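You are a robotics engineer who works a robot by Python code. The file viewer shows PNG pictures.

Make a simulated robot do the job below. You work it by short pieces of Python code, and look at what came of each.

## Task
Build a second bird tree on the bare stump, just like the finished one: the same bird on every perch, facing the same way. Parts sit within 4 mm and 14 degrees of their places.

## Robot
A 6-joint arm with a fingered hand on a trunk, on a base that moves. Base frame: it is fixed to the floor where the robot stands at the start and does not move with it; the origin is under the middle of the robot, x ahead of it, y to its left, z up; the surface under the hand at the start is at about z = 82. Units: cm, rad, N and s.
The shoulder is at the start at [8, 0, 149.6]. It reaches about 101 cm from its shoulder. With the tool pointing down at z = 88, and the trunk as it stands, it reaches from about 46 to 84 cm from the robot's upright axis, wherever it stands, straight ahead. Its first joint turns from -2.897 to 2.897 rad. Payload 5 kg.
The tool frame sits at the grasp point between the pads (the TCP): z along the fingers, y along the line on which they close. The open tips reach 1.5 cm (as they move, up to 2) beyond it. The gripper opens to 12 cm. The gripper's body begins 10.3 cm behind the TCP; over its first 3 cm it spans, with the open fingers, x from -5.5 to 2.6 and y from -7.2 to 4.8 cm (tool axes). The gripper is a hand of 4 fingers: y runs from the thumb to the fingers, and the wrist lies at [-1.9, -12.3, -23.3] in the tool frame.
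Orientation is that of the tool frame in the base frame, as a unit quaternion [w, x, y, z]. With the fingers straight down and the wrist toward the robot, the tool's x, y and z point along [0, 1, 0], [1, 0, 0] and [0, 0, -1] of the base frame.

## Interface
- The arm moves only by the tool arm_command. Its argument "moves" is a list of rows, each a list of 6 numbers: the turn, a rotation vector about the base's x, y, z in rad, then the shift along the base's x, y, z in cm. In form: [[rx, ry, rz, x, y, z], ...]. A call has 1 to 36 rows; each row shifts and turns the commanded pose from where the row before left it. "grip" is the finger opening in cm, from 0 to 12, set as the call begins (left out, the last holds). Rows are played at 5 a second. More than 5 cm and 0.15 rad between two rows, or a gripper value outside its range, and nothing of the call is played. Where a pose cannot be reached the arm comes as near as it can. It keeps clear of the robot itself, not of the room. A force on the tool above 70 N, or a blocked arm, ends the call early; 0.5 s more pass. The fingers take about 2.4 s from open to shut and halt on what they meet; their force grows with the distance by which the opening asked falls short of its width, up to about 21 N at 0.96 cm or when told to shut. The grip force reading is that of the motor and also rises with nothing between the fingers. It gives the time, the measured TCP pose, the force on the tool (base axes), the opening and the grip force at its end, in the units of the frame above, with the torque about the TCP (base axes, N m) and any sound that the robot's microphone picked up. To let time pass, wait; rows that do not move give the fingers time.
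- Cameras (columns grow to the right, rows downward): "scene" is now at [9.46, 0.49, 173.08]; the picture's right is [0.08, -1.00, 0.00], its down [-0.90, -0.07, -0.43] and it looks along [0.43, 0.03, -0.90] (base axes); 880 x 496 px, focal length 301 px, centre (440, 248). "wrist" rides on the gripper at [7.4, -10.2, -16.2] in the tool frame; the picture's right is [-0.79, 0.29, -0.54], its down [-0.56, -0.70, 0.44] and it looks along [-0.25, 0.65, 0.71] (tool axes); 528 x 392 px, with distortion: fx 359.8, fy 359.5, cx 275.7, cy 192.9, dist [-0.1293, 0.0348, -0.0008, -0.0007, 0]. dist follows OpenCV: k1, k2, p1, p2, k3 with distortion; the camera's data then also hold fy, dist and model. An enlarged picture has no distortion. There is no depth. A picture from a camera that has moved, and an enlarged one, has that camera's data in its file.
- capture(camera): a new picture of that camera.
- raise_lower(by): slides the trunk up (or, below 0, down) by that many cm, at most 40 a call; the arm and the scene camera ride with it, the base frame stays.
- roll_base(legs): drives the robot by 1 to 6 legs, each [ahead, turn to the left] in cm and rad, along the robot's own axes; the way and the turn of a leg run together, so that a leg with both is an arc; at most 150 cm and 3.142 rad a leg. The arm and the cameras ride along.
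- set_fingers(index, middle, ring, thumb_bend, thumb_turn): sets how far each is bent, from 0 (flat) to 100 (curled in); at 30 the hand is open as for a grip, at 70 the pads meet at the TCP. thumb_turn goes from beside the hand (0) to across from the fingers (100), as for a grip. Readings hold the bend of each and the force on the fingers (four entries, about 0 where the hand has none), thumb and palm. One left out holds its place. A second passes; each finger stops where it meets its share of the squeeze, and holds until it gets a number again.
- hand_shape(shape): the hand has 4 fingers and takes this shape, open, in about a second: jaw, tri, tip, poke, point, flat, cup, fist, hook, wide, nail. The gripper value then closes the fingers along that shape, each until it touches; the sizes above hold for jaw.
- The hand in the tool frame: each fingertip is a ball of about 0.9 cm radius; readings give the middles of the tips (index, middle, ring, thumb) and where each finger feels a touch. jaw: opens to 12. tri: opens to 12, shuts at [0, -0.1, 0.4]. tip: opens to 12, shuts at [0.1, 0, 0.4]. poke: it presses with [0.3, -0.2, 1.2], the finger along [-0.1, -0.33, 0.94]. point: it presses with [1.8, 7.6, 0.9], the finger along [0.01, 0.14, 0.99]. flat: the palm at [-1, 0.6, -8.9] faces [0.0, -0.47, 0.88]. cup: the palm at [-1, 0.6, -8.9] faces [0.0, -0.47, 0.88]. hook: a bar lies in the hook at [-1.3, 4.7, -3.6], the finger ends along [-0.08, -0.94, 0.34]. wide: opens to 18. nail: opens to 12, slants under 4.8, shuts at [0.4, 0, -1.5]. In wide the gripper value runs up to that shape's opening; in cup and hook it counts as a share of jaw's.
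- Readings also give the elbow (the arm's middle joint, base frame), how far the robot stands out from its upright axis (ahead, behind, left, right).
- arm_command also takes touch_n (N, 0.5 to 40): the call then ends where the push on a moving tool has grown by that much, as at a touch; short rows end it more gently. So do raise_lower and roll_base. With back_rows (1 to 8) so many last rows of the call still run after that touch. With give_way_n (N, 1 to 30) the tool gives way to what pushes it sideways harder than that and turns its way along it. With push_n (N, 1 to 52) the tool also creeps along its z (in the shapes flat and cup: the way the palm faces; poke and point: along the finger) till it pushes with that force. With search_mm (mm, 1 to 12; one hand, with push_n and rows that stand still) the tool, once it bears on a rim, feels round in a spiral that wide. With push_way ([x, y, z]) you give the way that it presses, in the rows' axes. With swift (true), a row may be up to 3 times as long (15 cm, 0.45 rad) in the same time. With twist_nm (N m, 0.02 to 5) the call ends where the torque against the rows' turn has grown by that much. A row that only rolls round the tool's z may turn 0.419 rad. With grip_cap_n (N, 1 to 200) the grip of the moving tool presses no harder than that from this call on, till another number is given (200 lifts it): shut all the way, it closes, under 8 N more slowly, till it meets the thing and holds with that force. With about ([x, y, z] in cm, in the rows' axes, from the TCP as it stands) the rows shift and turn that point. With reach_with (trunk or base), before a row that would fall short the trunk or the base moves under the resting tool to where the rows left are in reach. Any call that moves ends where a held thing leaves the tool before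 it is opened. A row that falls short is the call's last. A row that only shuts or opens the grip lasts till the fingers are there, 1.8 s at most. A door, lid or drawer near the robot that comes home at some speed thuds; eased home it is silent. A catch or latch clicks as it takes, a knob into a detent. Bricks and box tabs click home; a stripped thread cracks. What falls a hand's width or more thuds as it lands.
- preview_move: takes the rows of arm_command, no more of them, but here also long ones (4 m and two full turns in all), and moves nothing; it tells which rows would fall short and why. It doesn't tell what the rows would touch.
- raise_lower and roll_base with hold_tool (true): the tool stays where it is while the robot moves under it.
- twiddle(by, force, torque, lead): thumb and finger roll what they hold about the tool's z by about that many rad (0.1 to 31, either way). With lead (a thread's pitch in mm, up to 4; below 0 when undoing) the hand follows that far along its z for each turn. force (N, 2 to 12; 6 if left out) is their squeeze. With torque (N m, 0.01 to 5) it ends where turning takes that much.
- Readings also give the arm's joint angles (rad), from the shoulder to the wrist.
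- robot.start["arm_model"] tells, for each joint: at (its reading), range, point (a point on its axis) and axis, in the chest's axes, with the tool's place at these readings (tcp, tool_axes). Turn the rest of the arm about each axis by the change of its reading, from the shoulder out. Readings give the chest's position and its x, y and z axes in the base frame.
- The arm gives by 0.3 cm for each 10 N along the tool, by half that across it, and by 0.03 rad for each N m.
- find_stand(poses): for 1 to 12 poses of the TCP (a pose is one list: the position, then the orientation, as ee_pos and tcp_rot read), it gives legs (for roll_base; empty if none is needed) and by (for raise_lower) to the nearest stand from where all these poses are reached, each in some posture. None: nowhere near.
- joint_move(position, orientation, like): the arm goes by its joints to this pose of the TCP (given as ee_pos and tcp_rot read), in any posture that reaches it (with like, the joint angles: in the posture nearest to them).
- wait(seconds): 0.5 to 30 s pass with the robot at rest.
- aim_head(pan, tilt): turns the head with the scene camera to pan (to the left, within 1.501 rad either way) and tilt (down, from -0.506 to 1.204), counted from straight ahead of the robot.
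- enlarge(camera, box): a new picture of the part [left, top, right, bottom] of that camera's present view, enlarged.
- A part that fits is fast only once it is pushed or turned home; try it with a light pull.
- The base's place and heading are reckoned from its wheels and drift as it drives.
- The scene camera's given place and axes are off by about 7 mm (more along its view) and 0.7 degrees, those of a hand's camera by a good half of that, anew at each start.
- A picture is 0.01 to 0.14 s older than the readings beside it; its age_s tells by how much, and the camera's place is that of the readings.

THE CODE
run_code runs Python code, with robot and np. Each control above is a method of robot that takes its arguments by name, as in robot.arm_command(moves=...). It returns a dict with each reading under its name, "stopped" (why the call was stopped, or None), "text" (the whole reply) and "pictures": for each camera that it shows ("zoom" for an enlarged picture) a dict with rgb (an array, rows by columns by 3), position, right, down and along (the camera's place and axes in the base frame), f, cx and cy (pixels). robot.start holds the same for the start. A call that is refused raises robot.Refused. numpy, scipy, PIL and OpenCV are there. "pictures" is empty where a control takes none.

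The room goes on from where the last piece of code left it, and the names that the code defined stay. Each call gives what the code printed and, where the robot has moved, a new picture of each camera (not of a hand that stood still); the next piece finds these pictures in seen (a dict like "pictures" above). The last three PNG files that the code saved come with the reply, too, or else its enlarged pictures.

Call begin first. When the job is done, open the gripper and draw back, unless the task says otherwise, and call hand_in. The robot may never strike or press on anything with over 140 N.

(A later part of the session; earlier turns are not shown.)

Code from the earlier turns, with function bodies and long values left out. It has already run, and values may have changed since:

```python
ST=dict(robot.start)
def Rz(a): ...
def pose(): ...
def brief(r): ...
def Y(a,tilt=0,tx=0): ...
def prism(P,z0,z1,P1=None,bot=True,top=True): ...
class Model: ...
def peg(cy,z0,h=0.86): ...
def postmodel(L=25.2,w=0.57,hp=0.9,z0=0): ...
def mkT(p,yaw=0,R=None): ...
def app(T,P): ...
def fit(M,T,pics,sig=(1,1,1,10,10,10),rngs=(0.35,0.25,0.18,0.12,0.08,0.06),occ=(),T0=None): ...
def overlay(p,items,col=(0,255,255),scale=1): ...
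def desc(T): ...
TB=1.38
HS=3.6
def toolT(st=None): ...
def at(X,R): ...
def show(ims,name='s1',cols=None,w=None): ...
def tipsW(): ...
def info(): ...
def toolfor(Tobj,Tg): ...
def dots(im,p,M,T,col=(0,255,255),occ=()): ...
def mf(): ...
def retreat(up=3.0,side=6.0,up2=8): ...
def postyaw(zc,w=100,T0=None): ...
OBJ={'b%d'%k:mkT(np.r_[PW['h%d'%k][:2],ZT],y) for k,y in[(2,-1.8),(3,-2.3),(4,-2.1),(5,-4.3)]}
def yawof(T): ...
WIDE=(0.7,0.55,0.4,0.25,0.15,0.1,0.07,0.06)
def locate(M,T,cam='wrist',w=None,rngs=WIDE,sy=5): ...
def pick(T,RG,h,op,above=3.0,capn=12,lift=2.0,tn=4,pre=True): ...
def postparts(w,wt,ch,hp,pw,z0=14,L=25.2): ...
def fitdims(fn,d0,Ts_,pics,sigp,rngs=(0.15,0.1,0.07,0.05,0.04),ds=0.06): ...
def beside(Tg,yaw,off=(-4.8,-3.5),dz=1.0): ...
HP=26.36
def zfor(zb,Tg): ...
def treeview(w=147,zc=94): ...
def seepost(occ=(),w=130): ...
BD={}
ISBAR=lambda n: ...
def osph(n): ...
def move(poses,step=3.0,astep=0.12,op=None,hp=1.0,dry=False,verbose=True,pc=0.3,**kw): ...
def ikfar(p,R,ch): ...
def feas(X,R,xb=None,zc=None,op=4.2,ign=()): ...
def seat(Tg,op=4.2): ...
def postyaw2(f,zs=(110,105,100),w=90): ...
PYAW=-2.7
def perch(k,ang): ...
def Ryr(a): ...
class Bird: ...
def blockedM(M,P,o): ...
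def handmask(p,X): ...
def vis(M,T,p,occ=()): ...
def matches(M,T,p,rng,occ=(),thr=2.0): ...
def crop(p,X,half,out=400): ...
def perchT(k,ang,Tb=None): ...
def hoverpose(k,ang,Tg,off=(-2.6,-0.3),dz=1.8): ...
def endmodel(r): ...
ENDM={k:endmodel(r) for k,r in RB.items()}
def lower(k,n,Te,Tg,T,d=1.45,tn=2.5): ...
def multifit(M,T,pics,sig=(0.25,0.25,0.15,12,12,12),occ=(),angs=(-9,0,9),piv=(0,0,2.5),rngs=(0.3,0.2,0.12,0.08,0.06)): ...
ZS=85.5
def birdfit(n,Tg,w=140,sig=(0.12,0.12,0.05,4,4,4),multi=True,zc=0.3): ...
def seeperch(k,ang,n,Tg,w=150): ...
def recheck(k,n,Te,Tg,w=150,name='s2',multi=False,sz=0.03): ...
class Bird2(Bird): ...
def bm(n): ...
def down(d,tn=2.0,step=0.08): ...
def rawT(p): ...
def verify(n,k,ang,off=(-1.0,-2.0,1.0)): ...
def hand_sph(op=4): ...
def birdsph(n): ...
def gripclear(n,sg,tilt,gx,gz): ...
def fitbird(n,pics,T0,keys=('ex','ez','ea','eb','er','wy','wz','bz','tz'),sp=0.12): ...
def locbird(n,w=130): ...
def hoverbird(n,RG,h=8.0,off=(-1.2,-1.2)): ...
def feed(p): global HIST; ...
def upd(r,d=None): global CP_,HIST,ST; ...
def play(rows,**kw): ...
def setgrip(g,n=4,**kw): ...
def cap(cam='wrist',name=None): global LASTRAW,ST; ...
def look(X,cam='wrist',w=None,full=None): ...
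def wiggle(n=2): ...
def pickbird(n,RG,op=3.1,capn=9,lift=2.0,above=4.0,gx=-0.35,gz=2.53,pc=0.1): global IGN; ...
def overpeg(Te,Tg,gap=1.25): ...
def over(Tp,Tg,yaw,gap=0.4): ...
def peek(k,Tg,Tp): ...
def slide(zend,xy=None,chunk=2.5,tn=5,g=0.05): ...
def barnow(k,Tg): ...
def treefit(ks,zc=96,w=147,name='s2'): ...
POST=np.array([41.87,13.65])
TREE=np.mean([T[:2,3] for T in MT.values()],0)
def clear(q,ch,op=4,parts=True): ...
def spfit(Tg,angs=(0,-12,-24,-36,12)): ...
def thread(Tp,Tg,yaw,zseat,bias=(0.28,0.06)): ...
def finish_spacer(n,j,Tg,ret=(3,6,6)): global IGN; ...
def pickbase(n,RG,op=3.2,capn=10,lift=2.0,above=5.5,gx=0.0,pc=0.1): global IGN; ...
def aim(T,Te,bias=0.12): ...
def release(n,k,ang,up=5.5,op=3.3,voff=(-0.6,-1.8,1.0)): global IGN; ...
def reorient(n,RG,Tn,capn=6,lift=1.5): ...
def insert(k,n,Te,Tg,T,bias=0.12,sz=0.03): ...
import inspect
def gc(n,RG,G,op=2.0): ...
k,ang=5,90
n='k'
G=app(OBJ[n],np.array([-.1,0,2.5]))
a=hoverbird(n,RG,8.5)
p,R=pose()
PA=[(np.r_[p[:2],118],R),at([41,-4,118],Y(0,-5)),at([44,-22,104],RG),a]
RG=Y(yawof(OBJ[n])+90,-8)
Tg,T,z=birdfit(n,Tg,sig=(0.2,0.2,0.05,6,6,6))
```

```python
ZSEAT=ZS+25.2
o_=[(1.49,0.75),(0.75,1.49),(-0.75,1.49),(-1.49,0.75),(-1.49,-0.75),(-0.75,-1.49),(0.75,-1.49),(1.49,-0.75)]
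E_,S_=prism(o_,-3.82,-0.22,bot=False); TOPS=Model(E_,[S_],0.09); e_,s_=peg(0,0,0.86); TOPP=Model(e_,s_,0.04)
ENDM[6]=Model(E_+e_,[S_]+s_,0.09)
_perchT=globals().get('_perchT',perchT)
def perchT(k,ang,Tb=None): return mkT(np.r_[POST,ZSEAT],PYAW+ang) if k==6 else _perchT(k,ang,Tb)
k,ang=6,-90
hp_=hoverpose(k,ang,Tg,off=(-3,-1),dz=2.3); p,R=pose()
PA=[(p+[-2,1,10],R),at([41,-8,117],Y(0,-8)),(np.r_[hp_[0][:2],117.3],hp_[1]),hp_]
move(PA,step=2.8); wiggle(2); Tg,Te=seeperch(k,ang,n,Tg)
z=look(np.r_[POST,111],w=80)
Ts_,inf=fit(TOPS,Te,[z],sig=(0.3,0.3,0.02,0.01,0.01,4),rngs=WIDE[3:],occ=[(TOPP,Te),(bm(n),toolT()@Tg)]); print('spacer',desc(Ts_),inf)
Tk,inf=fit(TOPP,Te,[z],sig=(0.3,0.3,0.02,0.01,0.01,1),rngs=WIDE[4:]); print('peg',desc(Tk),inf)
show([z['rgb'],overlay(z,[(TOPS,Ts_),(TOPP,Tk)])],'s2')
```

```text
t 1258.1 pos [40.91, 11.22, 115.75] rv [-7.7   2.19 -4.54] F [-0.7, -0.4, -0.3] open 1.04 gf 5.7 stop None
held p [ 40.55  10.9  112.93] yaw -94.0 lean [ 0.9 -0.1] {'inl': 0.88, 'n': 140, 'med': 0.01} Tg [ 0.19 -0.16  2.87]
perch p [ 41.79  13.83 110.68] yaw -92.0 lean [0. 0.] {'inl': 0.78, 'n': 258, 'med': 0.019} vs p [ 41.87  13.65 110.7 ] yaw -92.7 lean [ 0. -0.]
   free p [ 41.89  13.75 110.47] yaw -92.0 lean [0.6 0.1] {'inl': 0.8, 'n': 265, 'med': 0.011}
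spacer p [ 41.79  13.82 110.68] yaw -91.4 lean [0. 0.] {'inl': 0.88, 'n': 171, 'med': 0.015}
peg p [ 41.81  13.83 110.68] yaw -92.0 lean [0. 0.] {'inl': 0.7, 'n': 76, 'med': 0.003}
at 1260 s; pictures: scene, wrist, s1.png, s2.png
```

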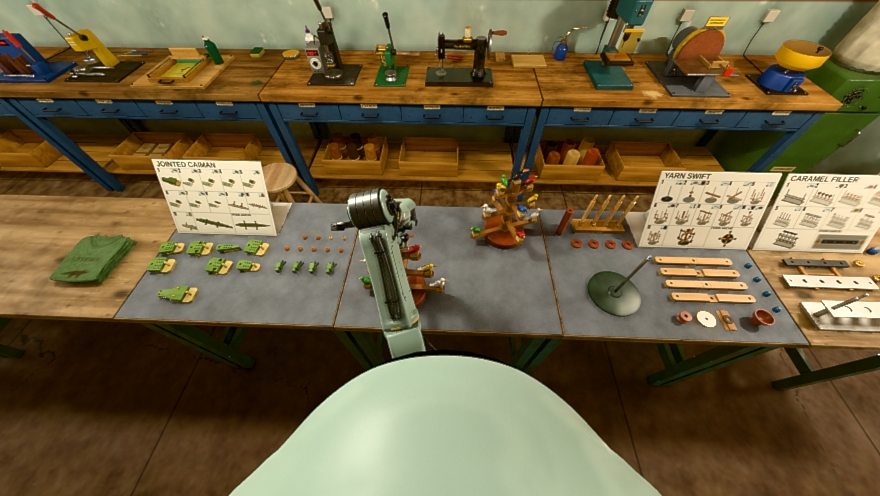

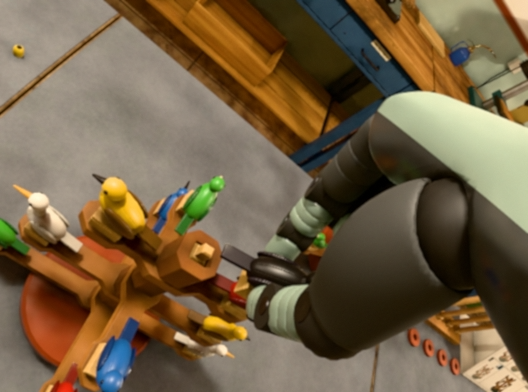

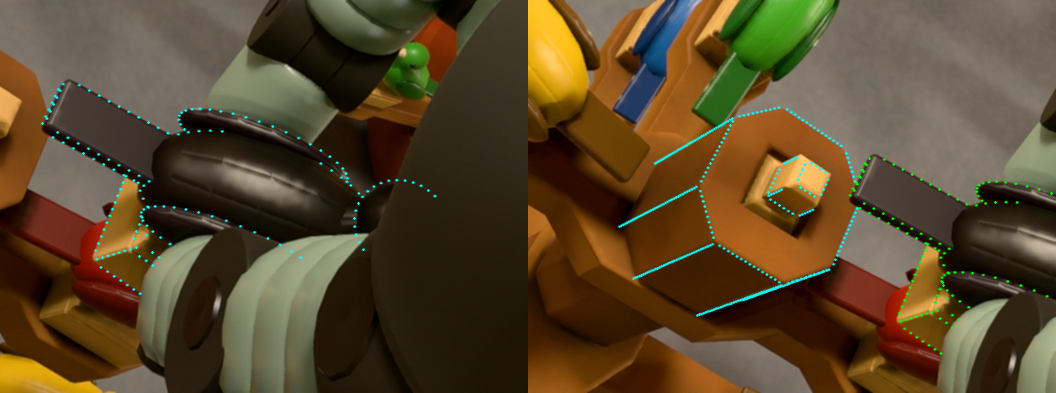

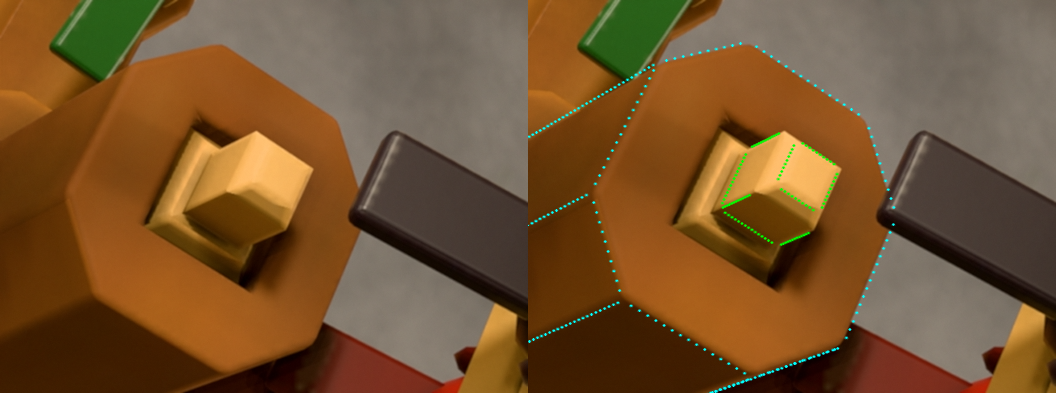

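```python
Tt=Te.copy(); Tt[:3,:3]=Rz(PYAW-90)
tp=overpeg(Tt,Tg,gap=1.35); wiggle(1); Tg,Te,T=recheck(k,n,Te,Tg)
```

```text
held p [ 41.79  13.78 112.07] yaw -92.6 lean [-0.6 -0. ] {'inl': 0.89, 'n': 141, 'med': 0.011} Tg [ 0.2  -0.17  2.86]
perch p [ 41.84  13.74 110.68] yaw -92.1 lean [0. 0.] {'inl': 0.84, 'n': 165, 'med': 0.011} | bird-perch [-0.05  0.04  1.4 ]
at 1263 s; pictures: scene, wrist, s2.png
```

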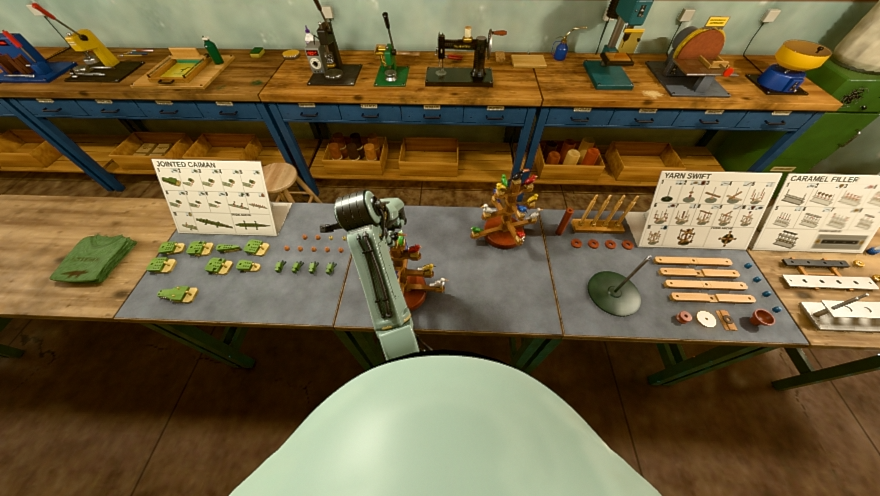

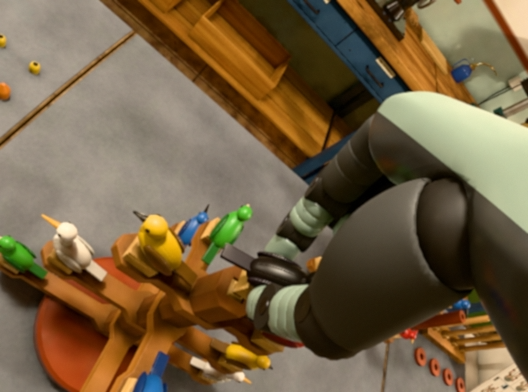

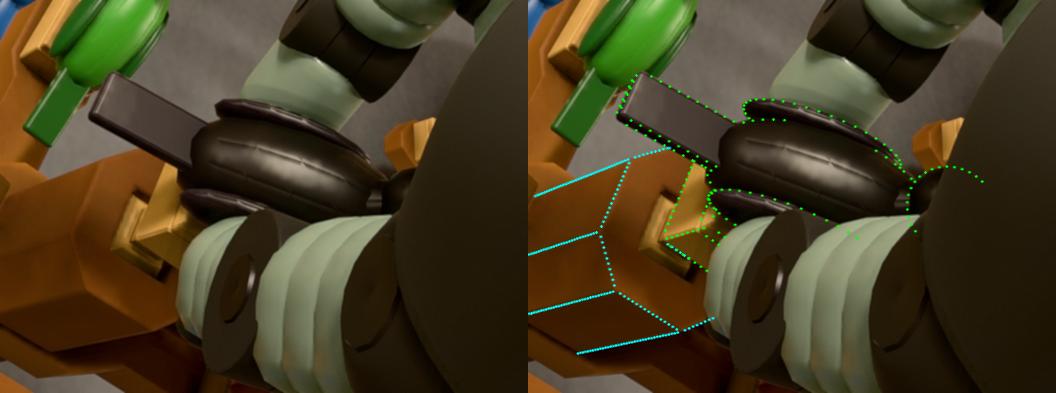

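```python
ok,Tg,Te,T=insert(k,n,Te,Tg,T,bias=0.03); print(ok)
```

```text
shift [ 0.04 -0.02]
t 1266.6 pos [42.061, 13.922, 114.028] rv [-8.11  0.81 -3.24] F [0.4, 0.7, -0.4] open 1.16 gf 5.4 stop None
  went 0.91 [ 0.35 -0.08  0.34]
held p [ 41.87  13.75 111.18] yaw -89.4 lean [-0.9 -0.4] {'inl': 0.88, 'n': 136, 'med': 0.012} Tg [ 0.22 -0.15  2.86]
perch p [ 41.87  13.76 110.67] yaw -92.5 lean [0. 0.] {'inl': 0.82, 'n': 155, 'med': 0.017} | bird-perch [ 0.01 -0.02  0.51]
perch moved 0.04
t 1268.2 pos [42.064, 13.915, 113.665] rv [-8.11  0.81 -3.24] F [-0.1, 0.7, 0.0] open 1.21 gf 5.7 stop None
  went 0.37 [-0.14 -0.06  0.22]
held p [ 41.89  13.79 110.81] yaw -91.6 lean [-1.5 -0.2] {'inl': 0.83, 'n': 124, 'med': 0.011} Tg [ 0.25 -0.13  2.86]
perch p [ 41.87  13.73 110.66] yaw -93.0 lean [0. 0.] {'inl': 0.77, 'n': 145, 'med': 0.011} | bird-perch [0.02 0.06 0.15]
perch moved 0.04
True
at 1268 s; pictures: scene, wrist, s1.png
```

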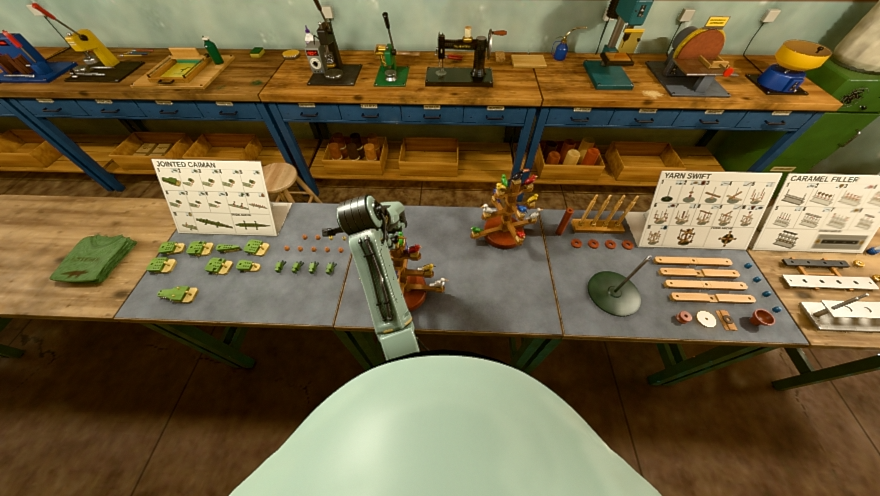

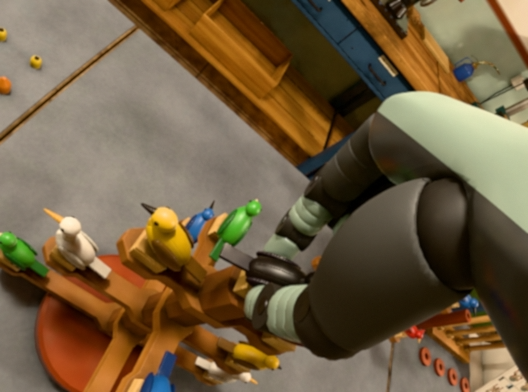

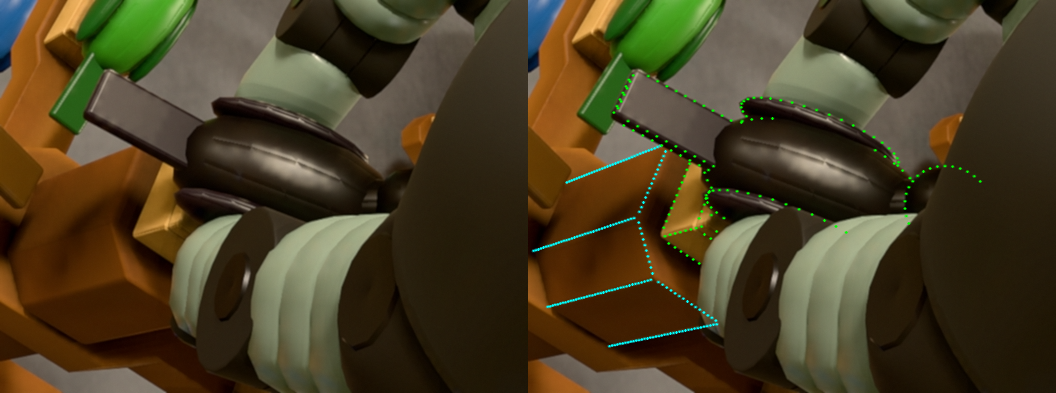

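```python
r=down(0.25,tn=1.5); print(desc(toolT()@Tg)); release(n,k,ang,up=5.0,voff=(-2.0,-1.0,0.3))
```

```text
t 1269.6 pos [42.077, 13.952, 113.421] rv [-8.11  0.81 -3.24] F [-0.1, 0.8, 0.0] open 1.21 gf 5.9 stop None
  went 0.25 [-0.12 -0.88 -0.34]
p [ 41.91  13.81 110.55] yaw -91.6 lean [-1.7 -0.1]
perch p [ 42.41  13.23 110.7 ] yaw -91.9 lean [0. 0.] {'inl': 0.46, 'n': 98, 'med': 0.007}
bird  p [ 42.43  13.17 110.7 ] yaw -89.9 lean [ 0.2 -3.2] {'inl': 0.33, 'n': 80, 'med': 0.024} | bird-perch [ 0.03 -0.07 -0.  ]
at 1275 s; pictures: scene, wrist, s2.png
```

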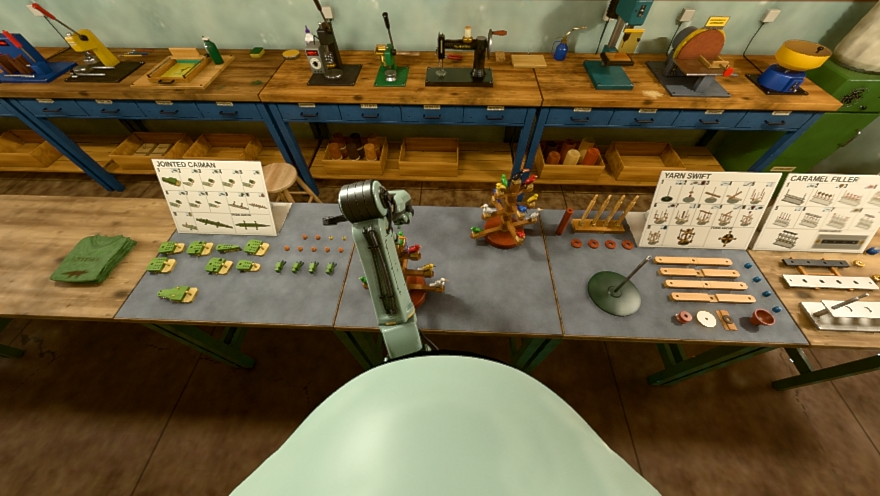

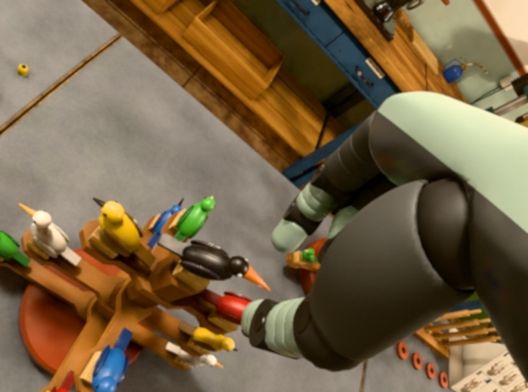

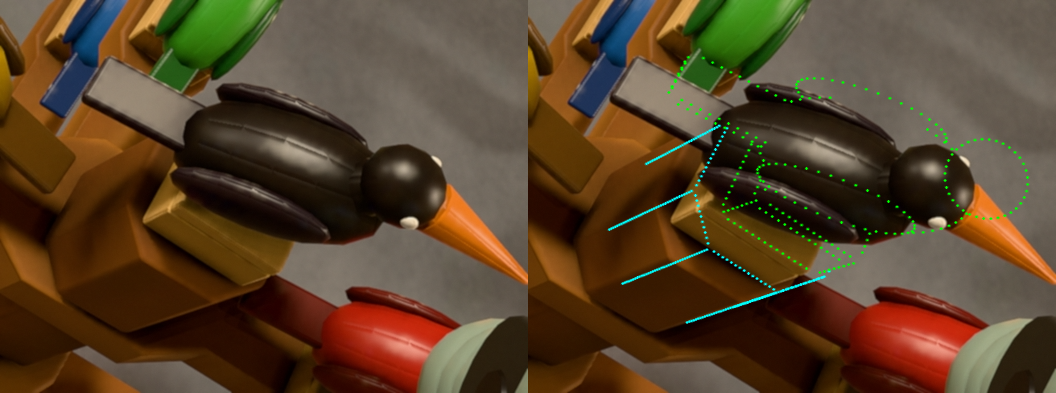

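```python
Tt=mkT([41.85,13.78,110.55],PYAW-90); z=look(Tt[:3,3]+[0,0,1.0],w=140)
Tb_,inf=fit(bm(n),Tt,[z],sig=(0.3,0.3,0.02,4,4,6),rngs=WIDE[2:]); print('bird',desc(Tb_),inf)
Ts_,inf=fit(TOPS,mkT([41.85,13.78,110.68],PYAW-90),[z],sig=(0.15,0.15,0.02,0.01,0.01,3),rngs=WIDE[4:],occ=[(bm(n),Tb_)]); print('spacer',desc(Ts_),inf)
show([z['rgb'],overlay(z,[(TOPS,Ts_),(bm(n),Tb_)])],'s1'); OBJ['k']=mkT(np.r_[POST,110.55],PYAW-90)
p,R=pose(); move([at([40,-2,119],Y(-3,-3)),at([36,-16,112],Y(0,10))],step=2.5); wiggle(1)
_=treefit([1,2,3,4,5],zc=100,w=170)
```

```text
bird p [ 41.89  13.8  110.55] yaw -92.4 lean [-0.1 -0.1] {'inl': 0.87, 'n': 207, 'med': 0.009}
spacer p [ 41.89  13.78 110.68] yaw -92.7 lean [0. 0.] {'inl': 0.83, 'n': 194, 'med': 0.013}
t 1278.3 pos [36.08, -16.07, 112.52] rv [10.07 -0.16  0.  ] F [-0.3, 0.0, 0.1] open 3.11 gf 0.0 stop None
bar 1 p [42.13 13.65 85.51] yaw -2.7 lean [-0. -0.] {'inl': 0.58, 'n': 244, 'med': 0.026}
bar 2 p [42.08 13.64 90.5 ] yaw -92.3 lean [-0.  0.] {'inl': 0.82, 'n': 204, 'med': 0.013}
bar 3 p [42.13 13.64 95.51] yaw -2.9 lean [-0. -0.] {'inl': 0.44, 'n': 171, 'med': 0.035}
bar 4 p [ 42.04  13.65 100.5 ] yaw -92.8 lean [-0.  0.] {'inl': 0.7, 'n': 284, 'med': 0.018}
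bar 5 p [ 42.06  13.68 105.5 ] yaw -2.8 lean [-0. -0.] {'inl': 0.55, 'n': 235, 'med': 0.026}
at 1279 s; pictures: scene, wrist, s1.png, s2.png
```

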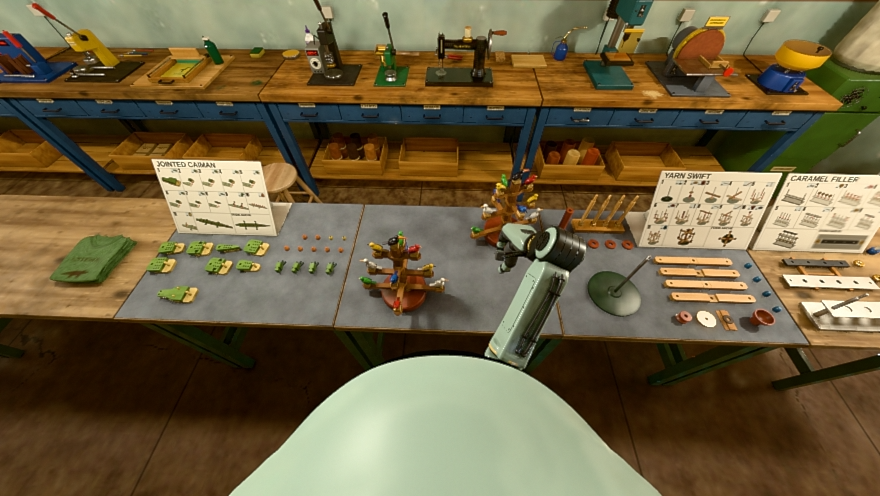

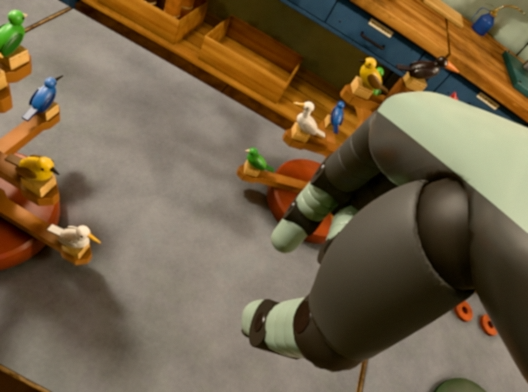

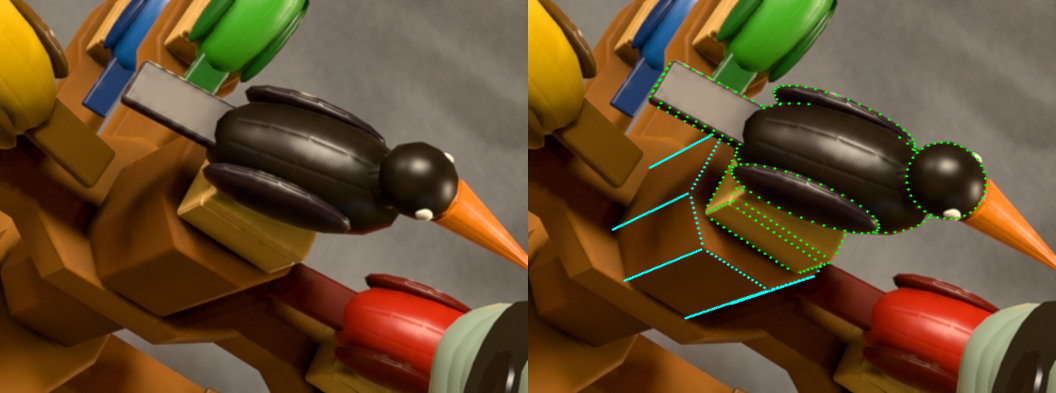

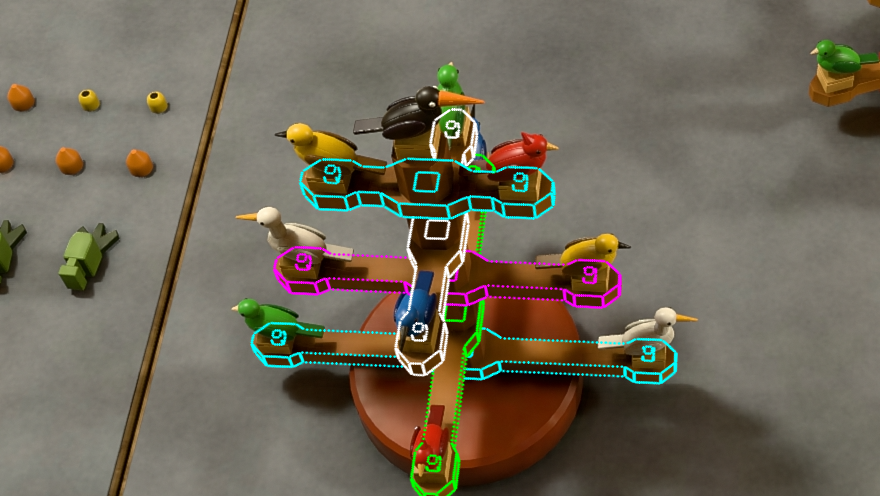

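```python
move([at([30,-30,104],Y(0,20))],step=3); wiggle(1)
za=look(np.r_[POST,100],'scene',w=150); zb_=look(np.r_[TREE,100],'scene',w=150)
show([za['rgb']],'s1'); show([zb_['rgb']],'s2')
```

```text
t 1281.0 pos [29.93, -29.94, 104.37] rv [19.63  0.08 -0.08] F [0.5, 0.7, 0.3] open 3.11 gf 0.0 stop None
at 1282 s; pictures: scene, wrist, s1.png, s2.png
```

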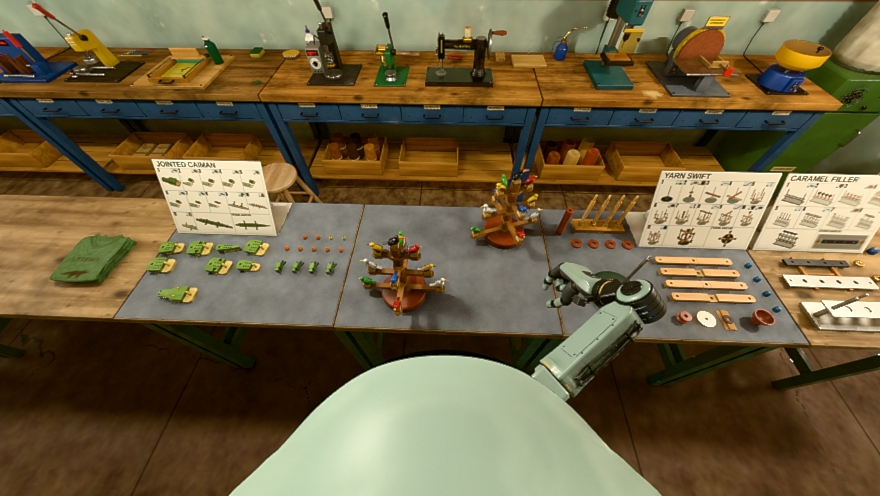

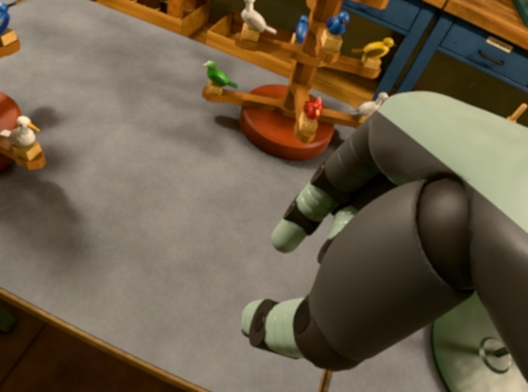

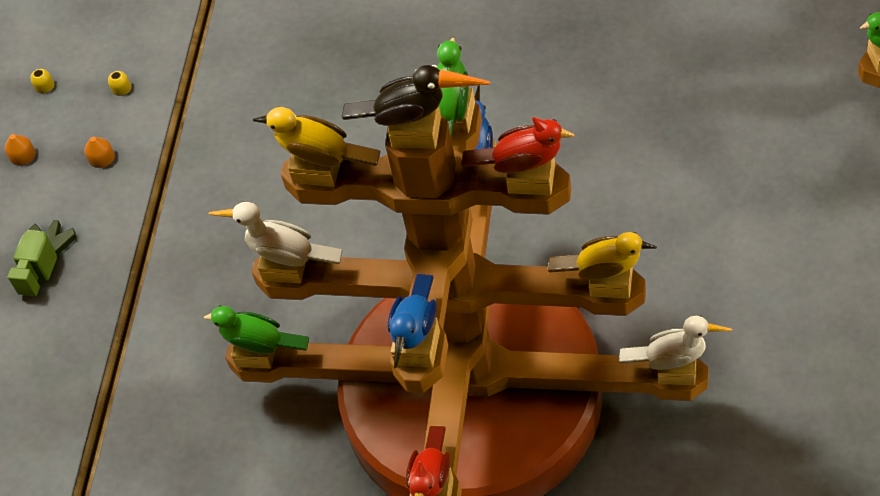

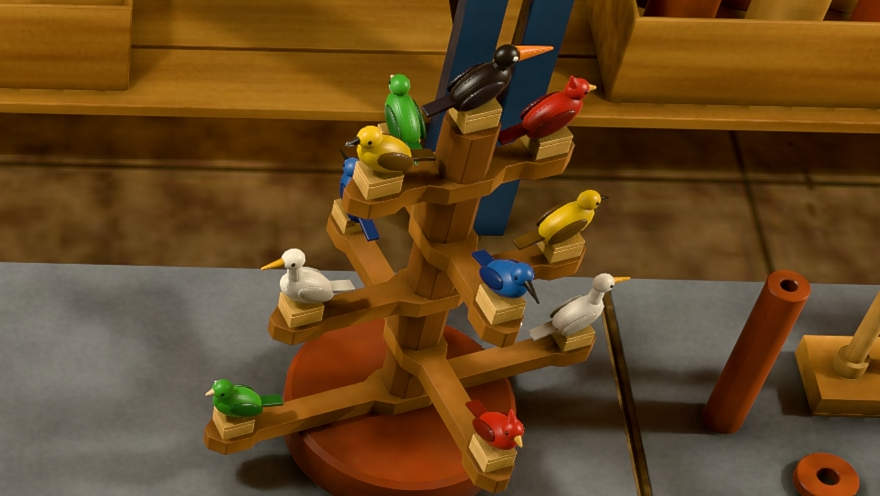

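```python
PA=[at([36,-18,103],Y(30,5)),at([45,-10,98],Y(72,-10,-15))]
if move(PA,dry=True):
    move(PA,step=2.5); wiggle(1)
    z=look(np.r_[POST,99],w=330)
    its=[(bm(n),OBJ[n]) for n in BD]
    show([z['rgb'],overlay(z,its)],'s1')
```

```text
PLAN True {} 0.0 [ 0.49  0.49  0.    1.08  0.92 -1.6  -1.82] every row is in reach
t 1285.3 pos [44.71, -10.02, 98.15] rv [  1.05 -19.16  72.37] F [0.4, -0.4, -0.1] open 3.11 gf 0.1 stop None
at 1286 s; pictures: scene, wrist, s1.png
```

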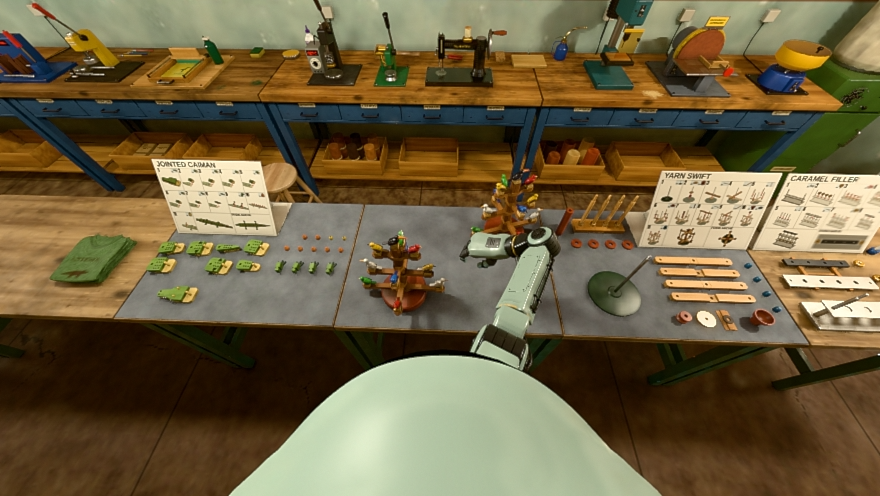

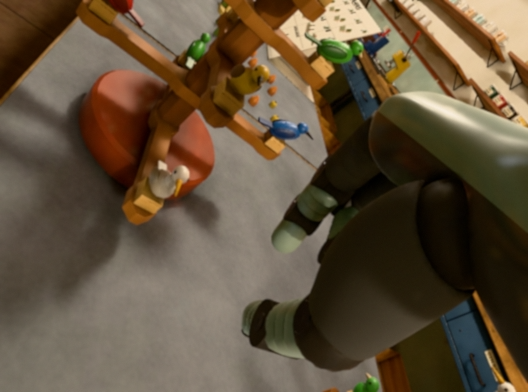

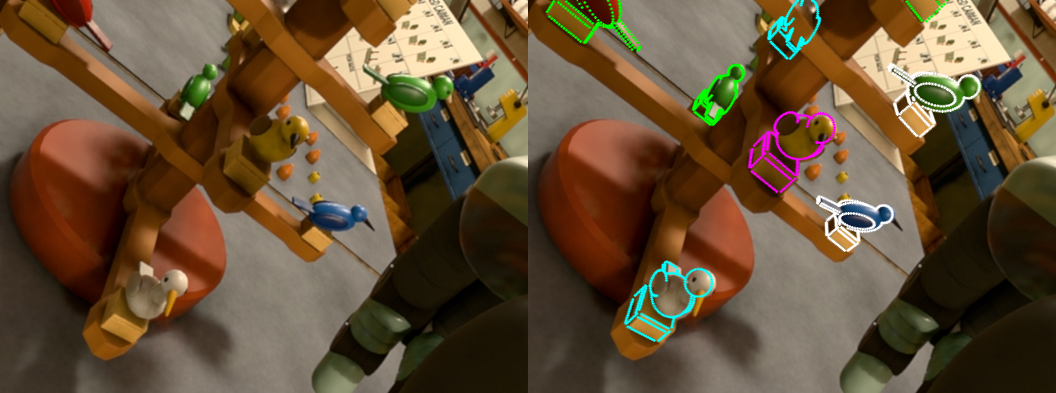

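```python
move([at([38,-17,104],Y(35,3)),at([28,-22,112],Y(0,10))],step=3); setgrip(10,8)
r=robot.wait(seconds=3); upd(r); brief(ST)
za=look(np.r_[POST+[6,-14],97],'scene',w=260); show([za['rgb']],'s1')
```

```text
t 1289.5 pos [28.0, -21.93, 112.45] rv [10.07  0.   -0.16] F [0.5, 0.7, 0.0] open 3.11 gf 0.0 stop None
t 1295.4 pos [28.04, -21.95, 112.44] rv [9.99 0.08 0.  ] F [-0.3, 0.4, -1.1] open 9.84 gf 0.0 stop None
at 1295 s; pictures: scene, wrist, s1.png
```

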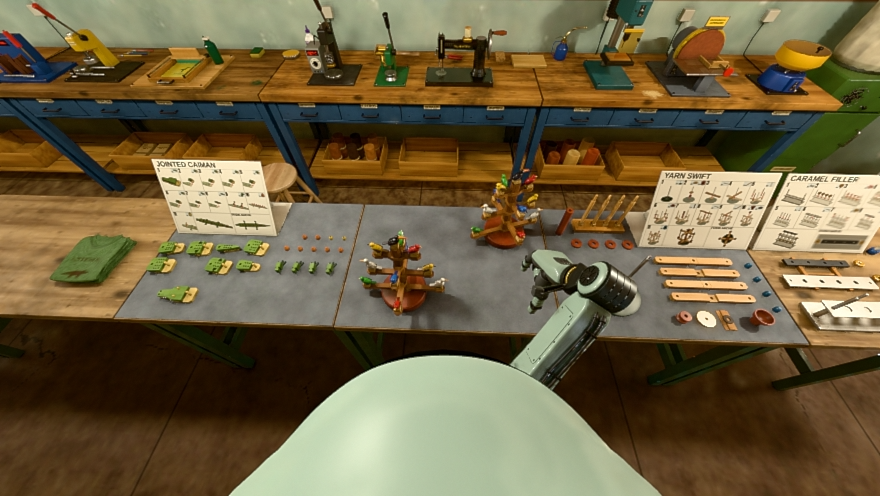

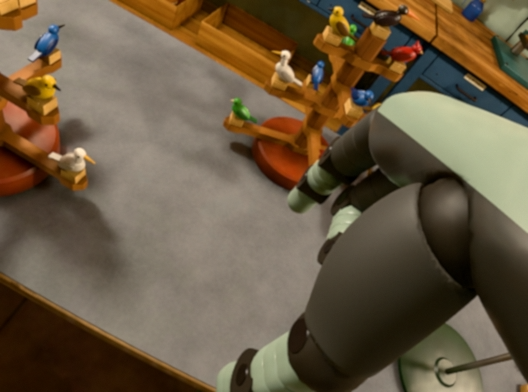

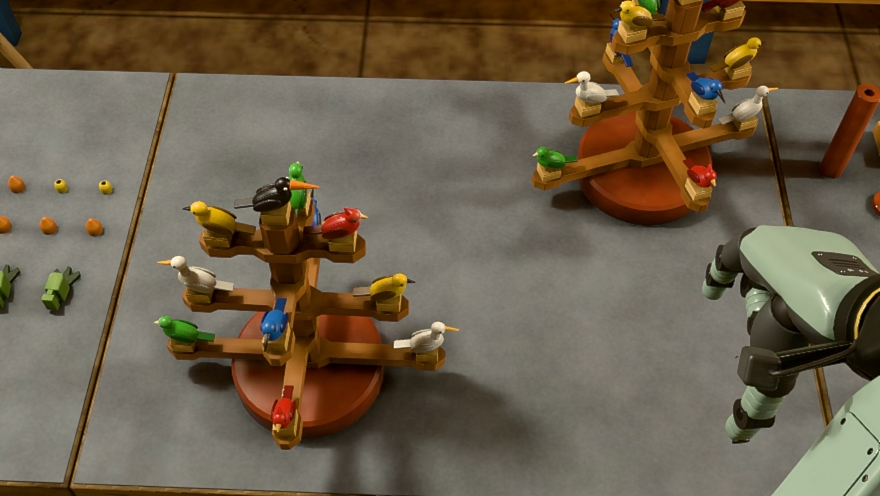

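Request:
hand_in()

```text
Handed in.
```

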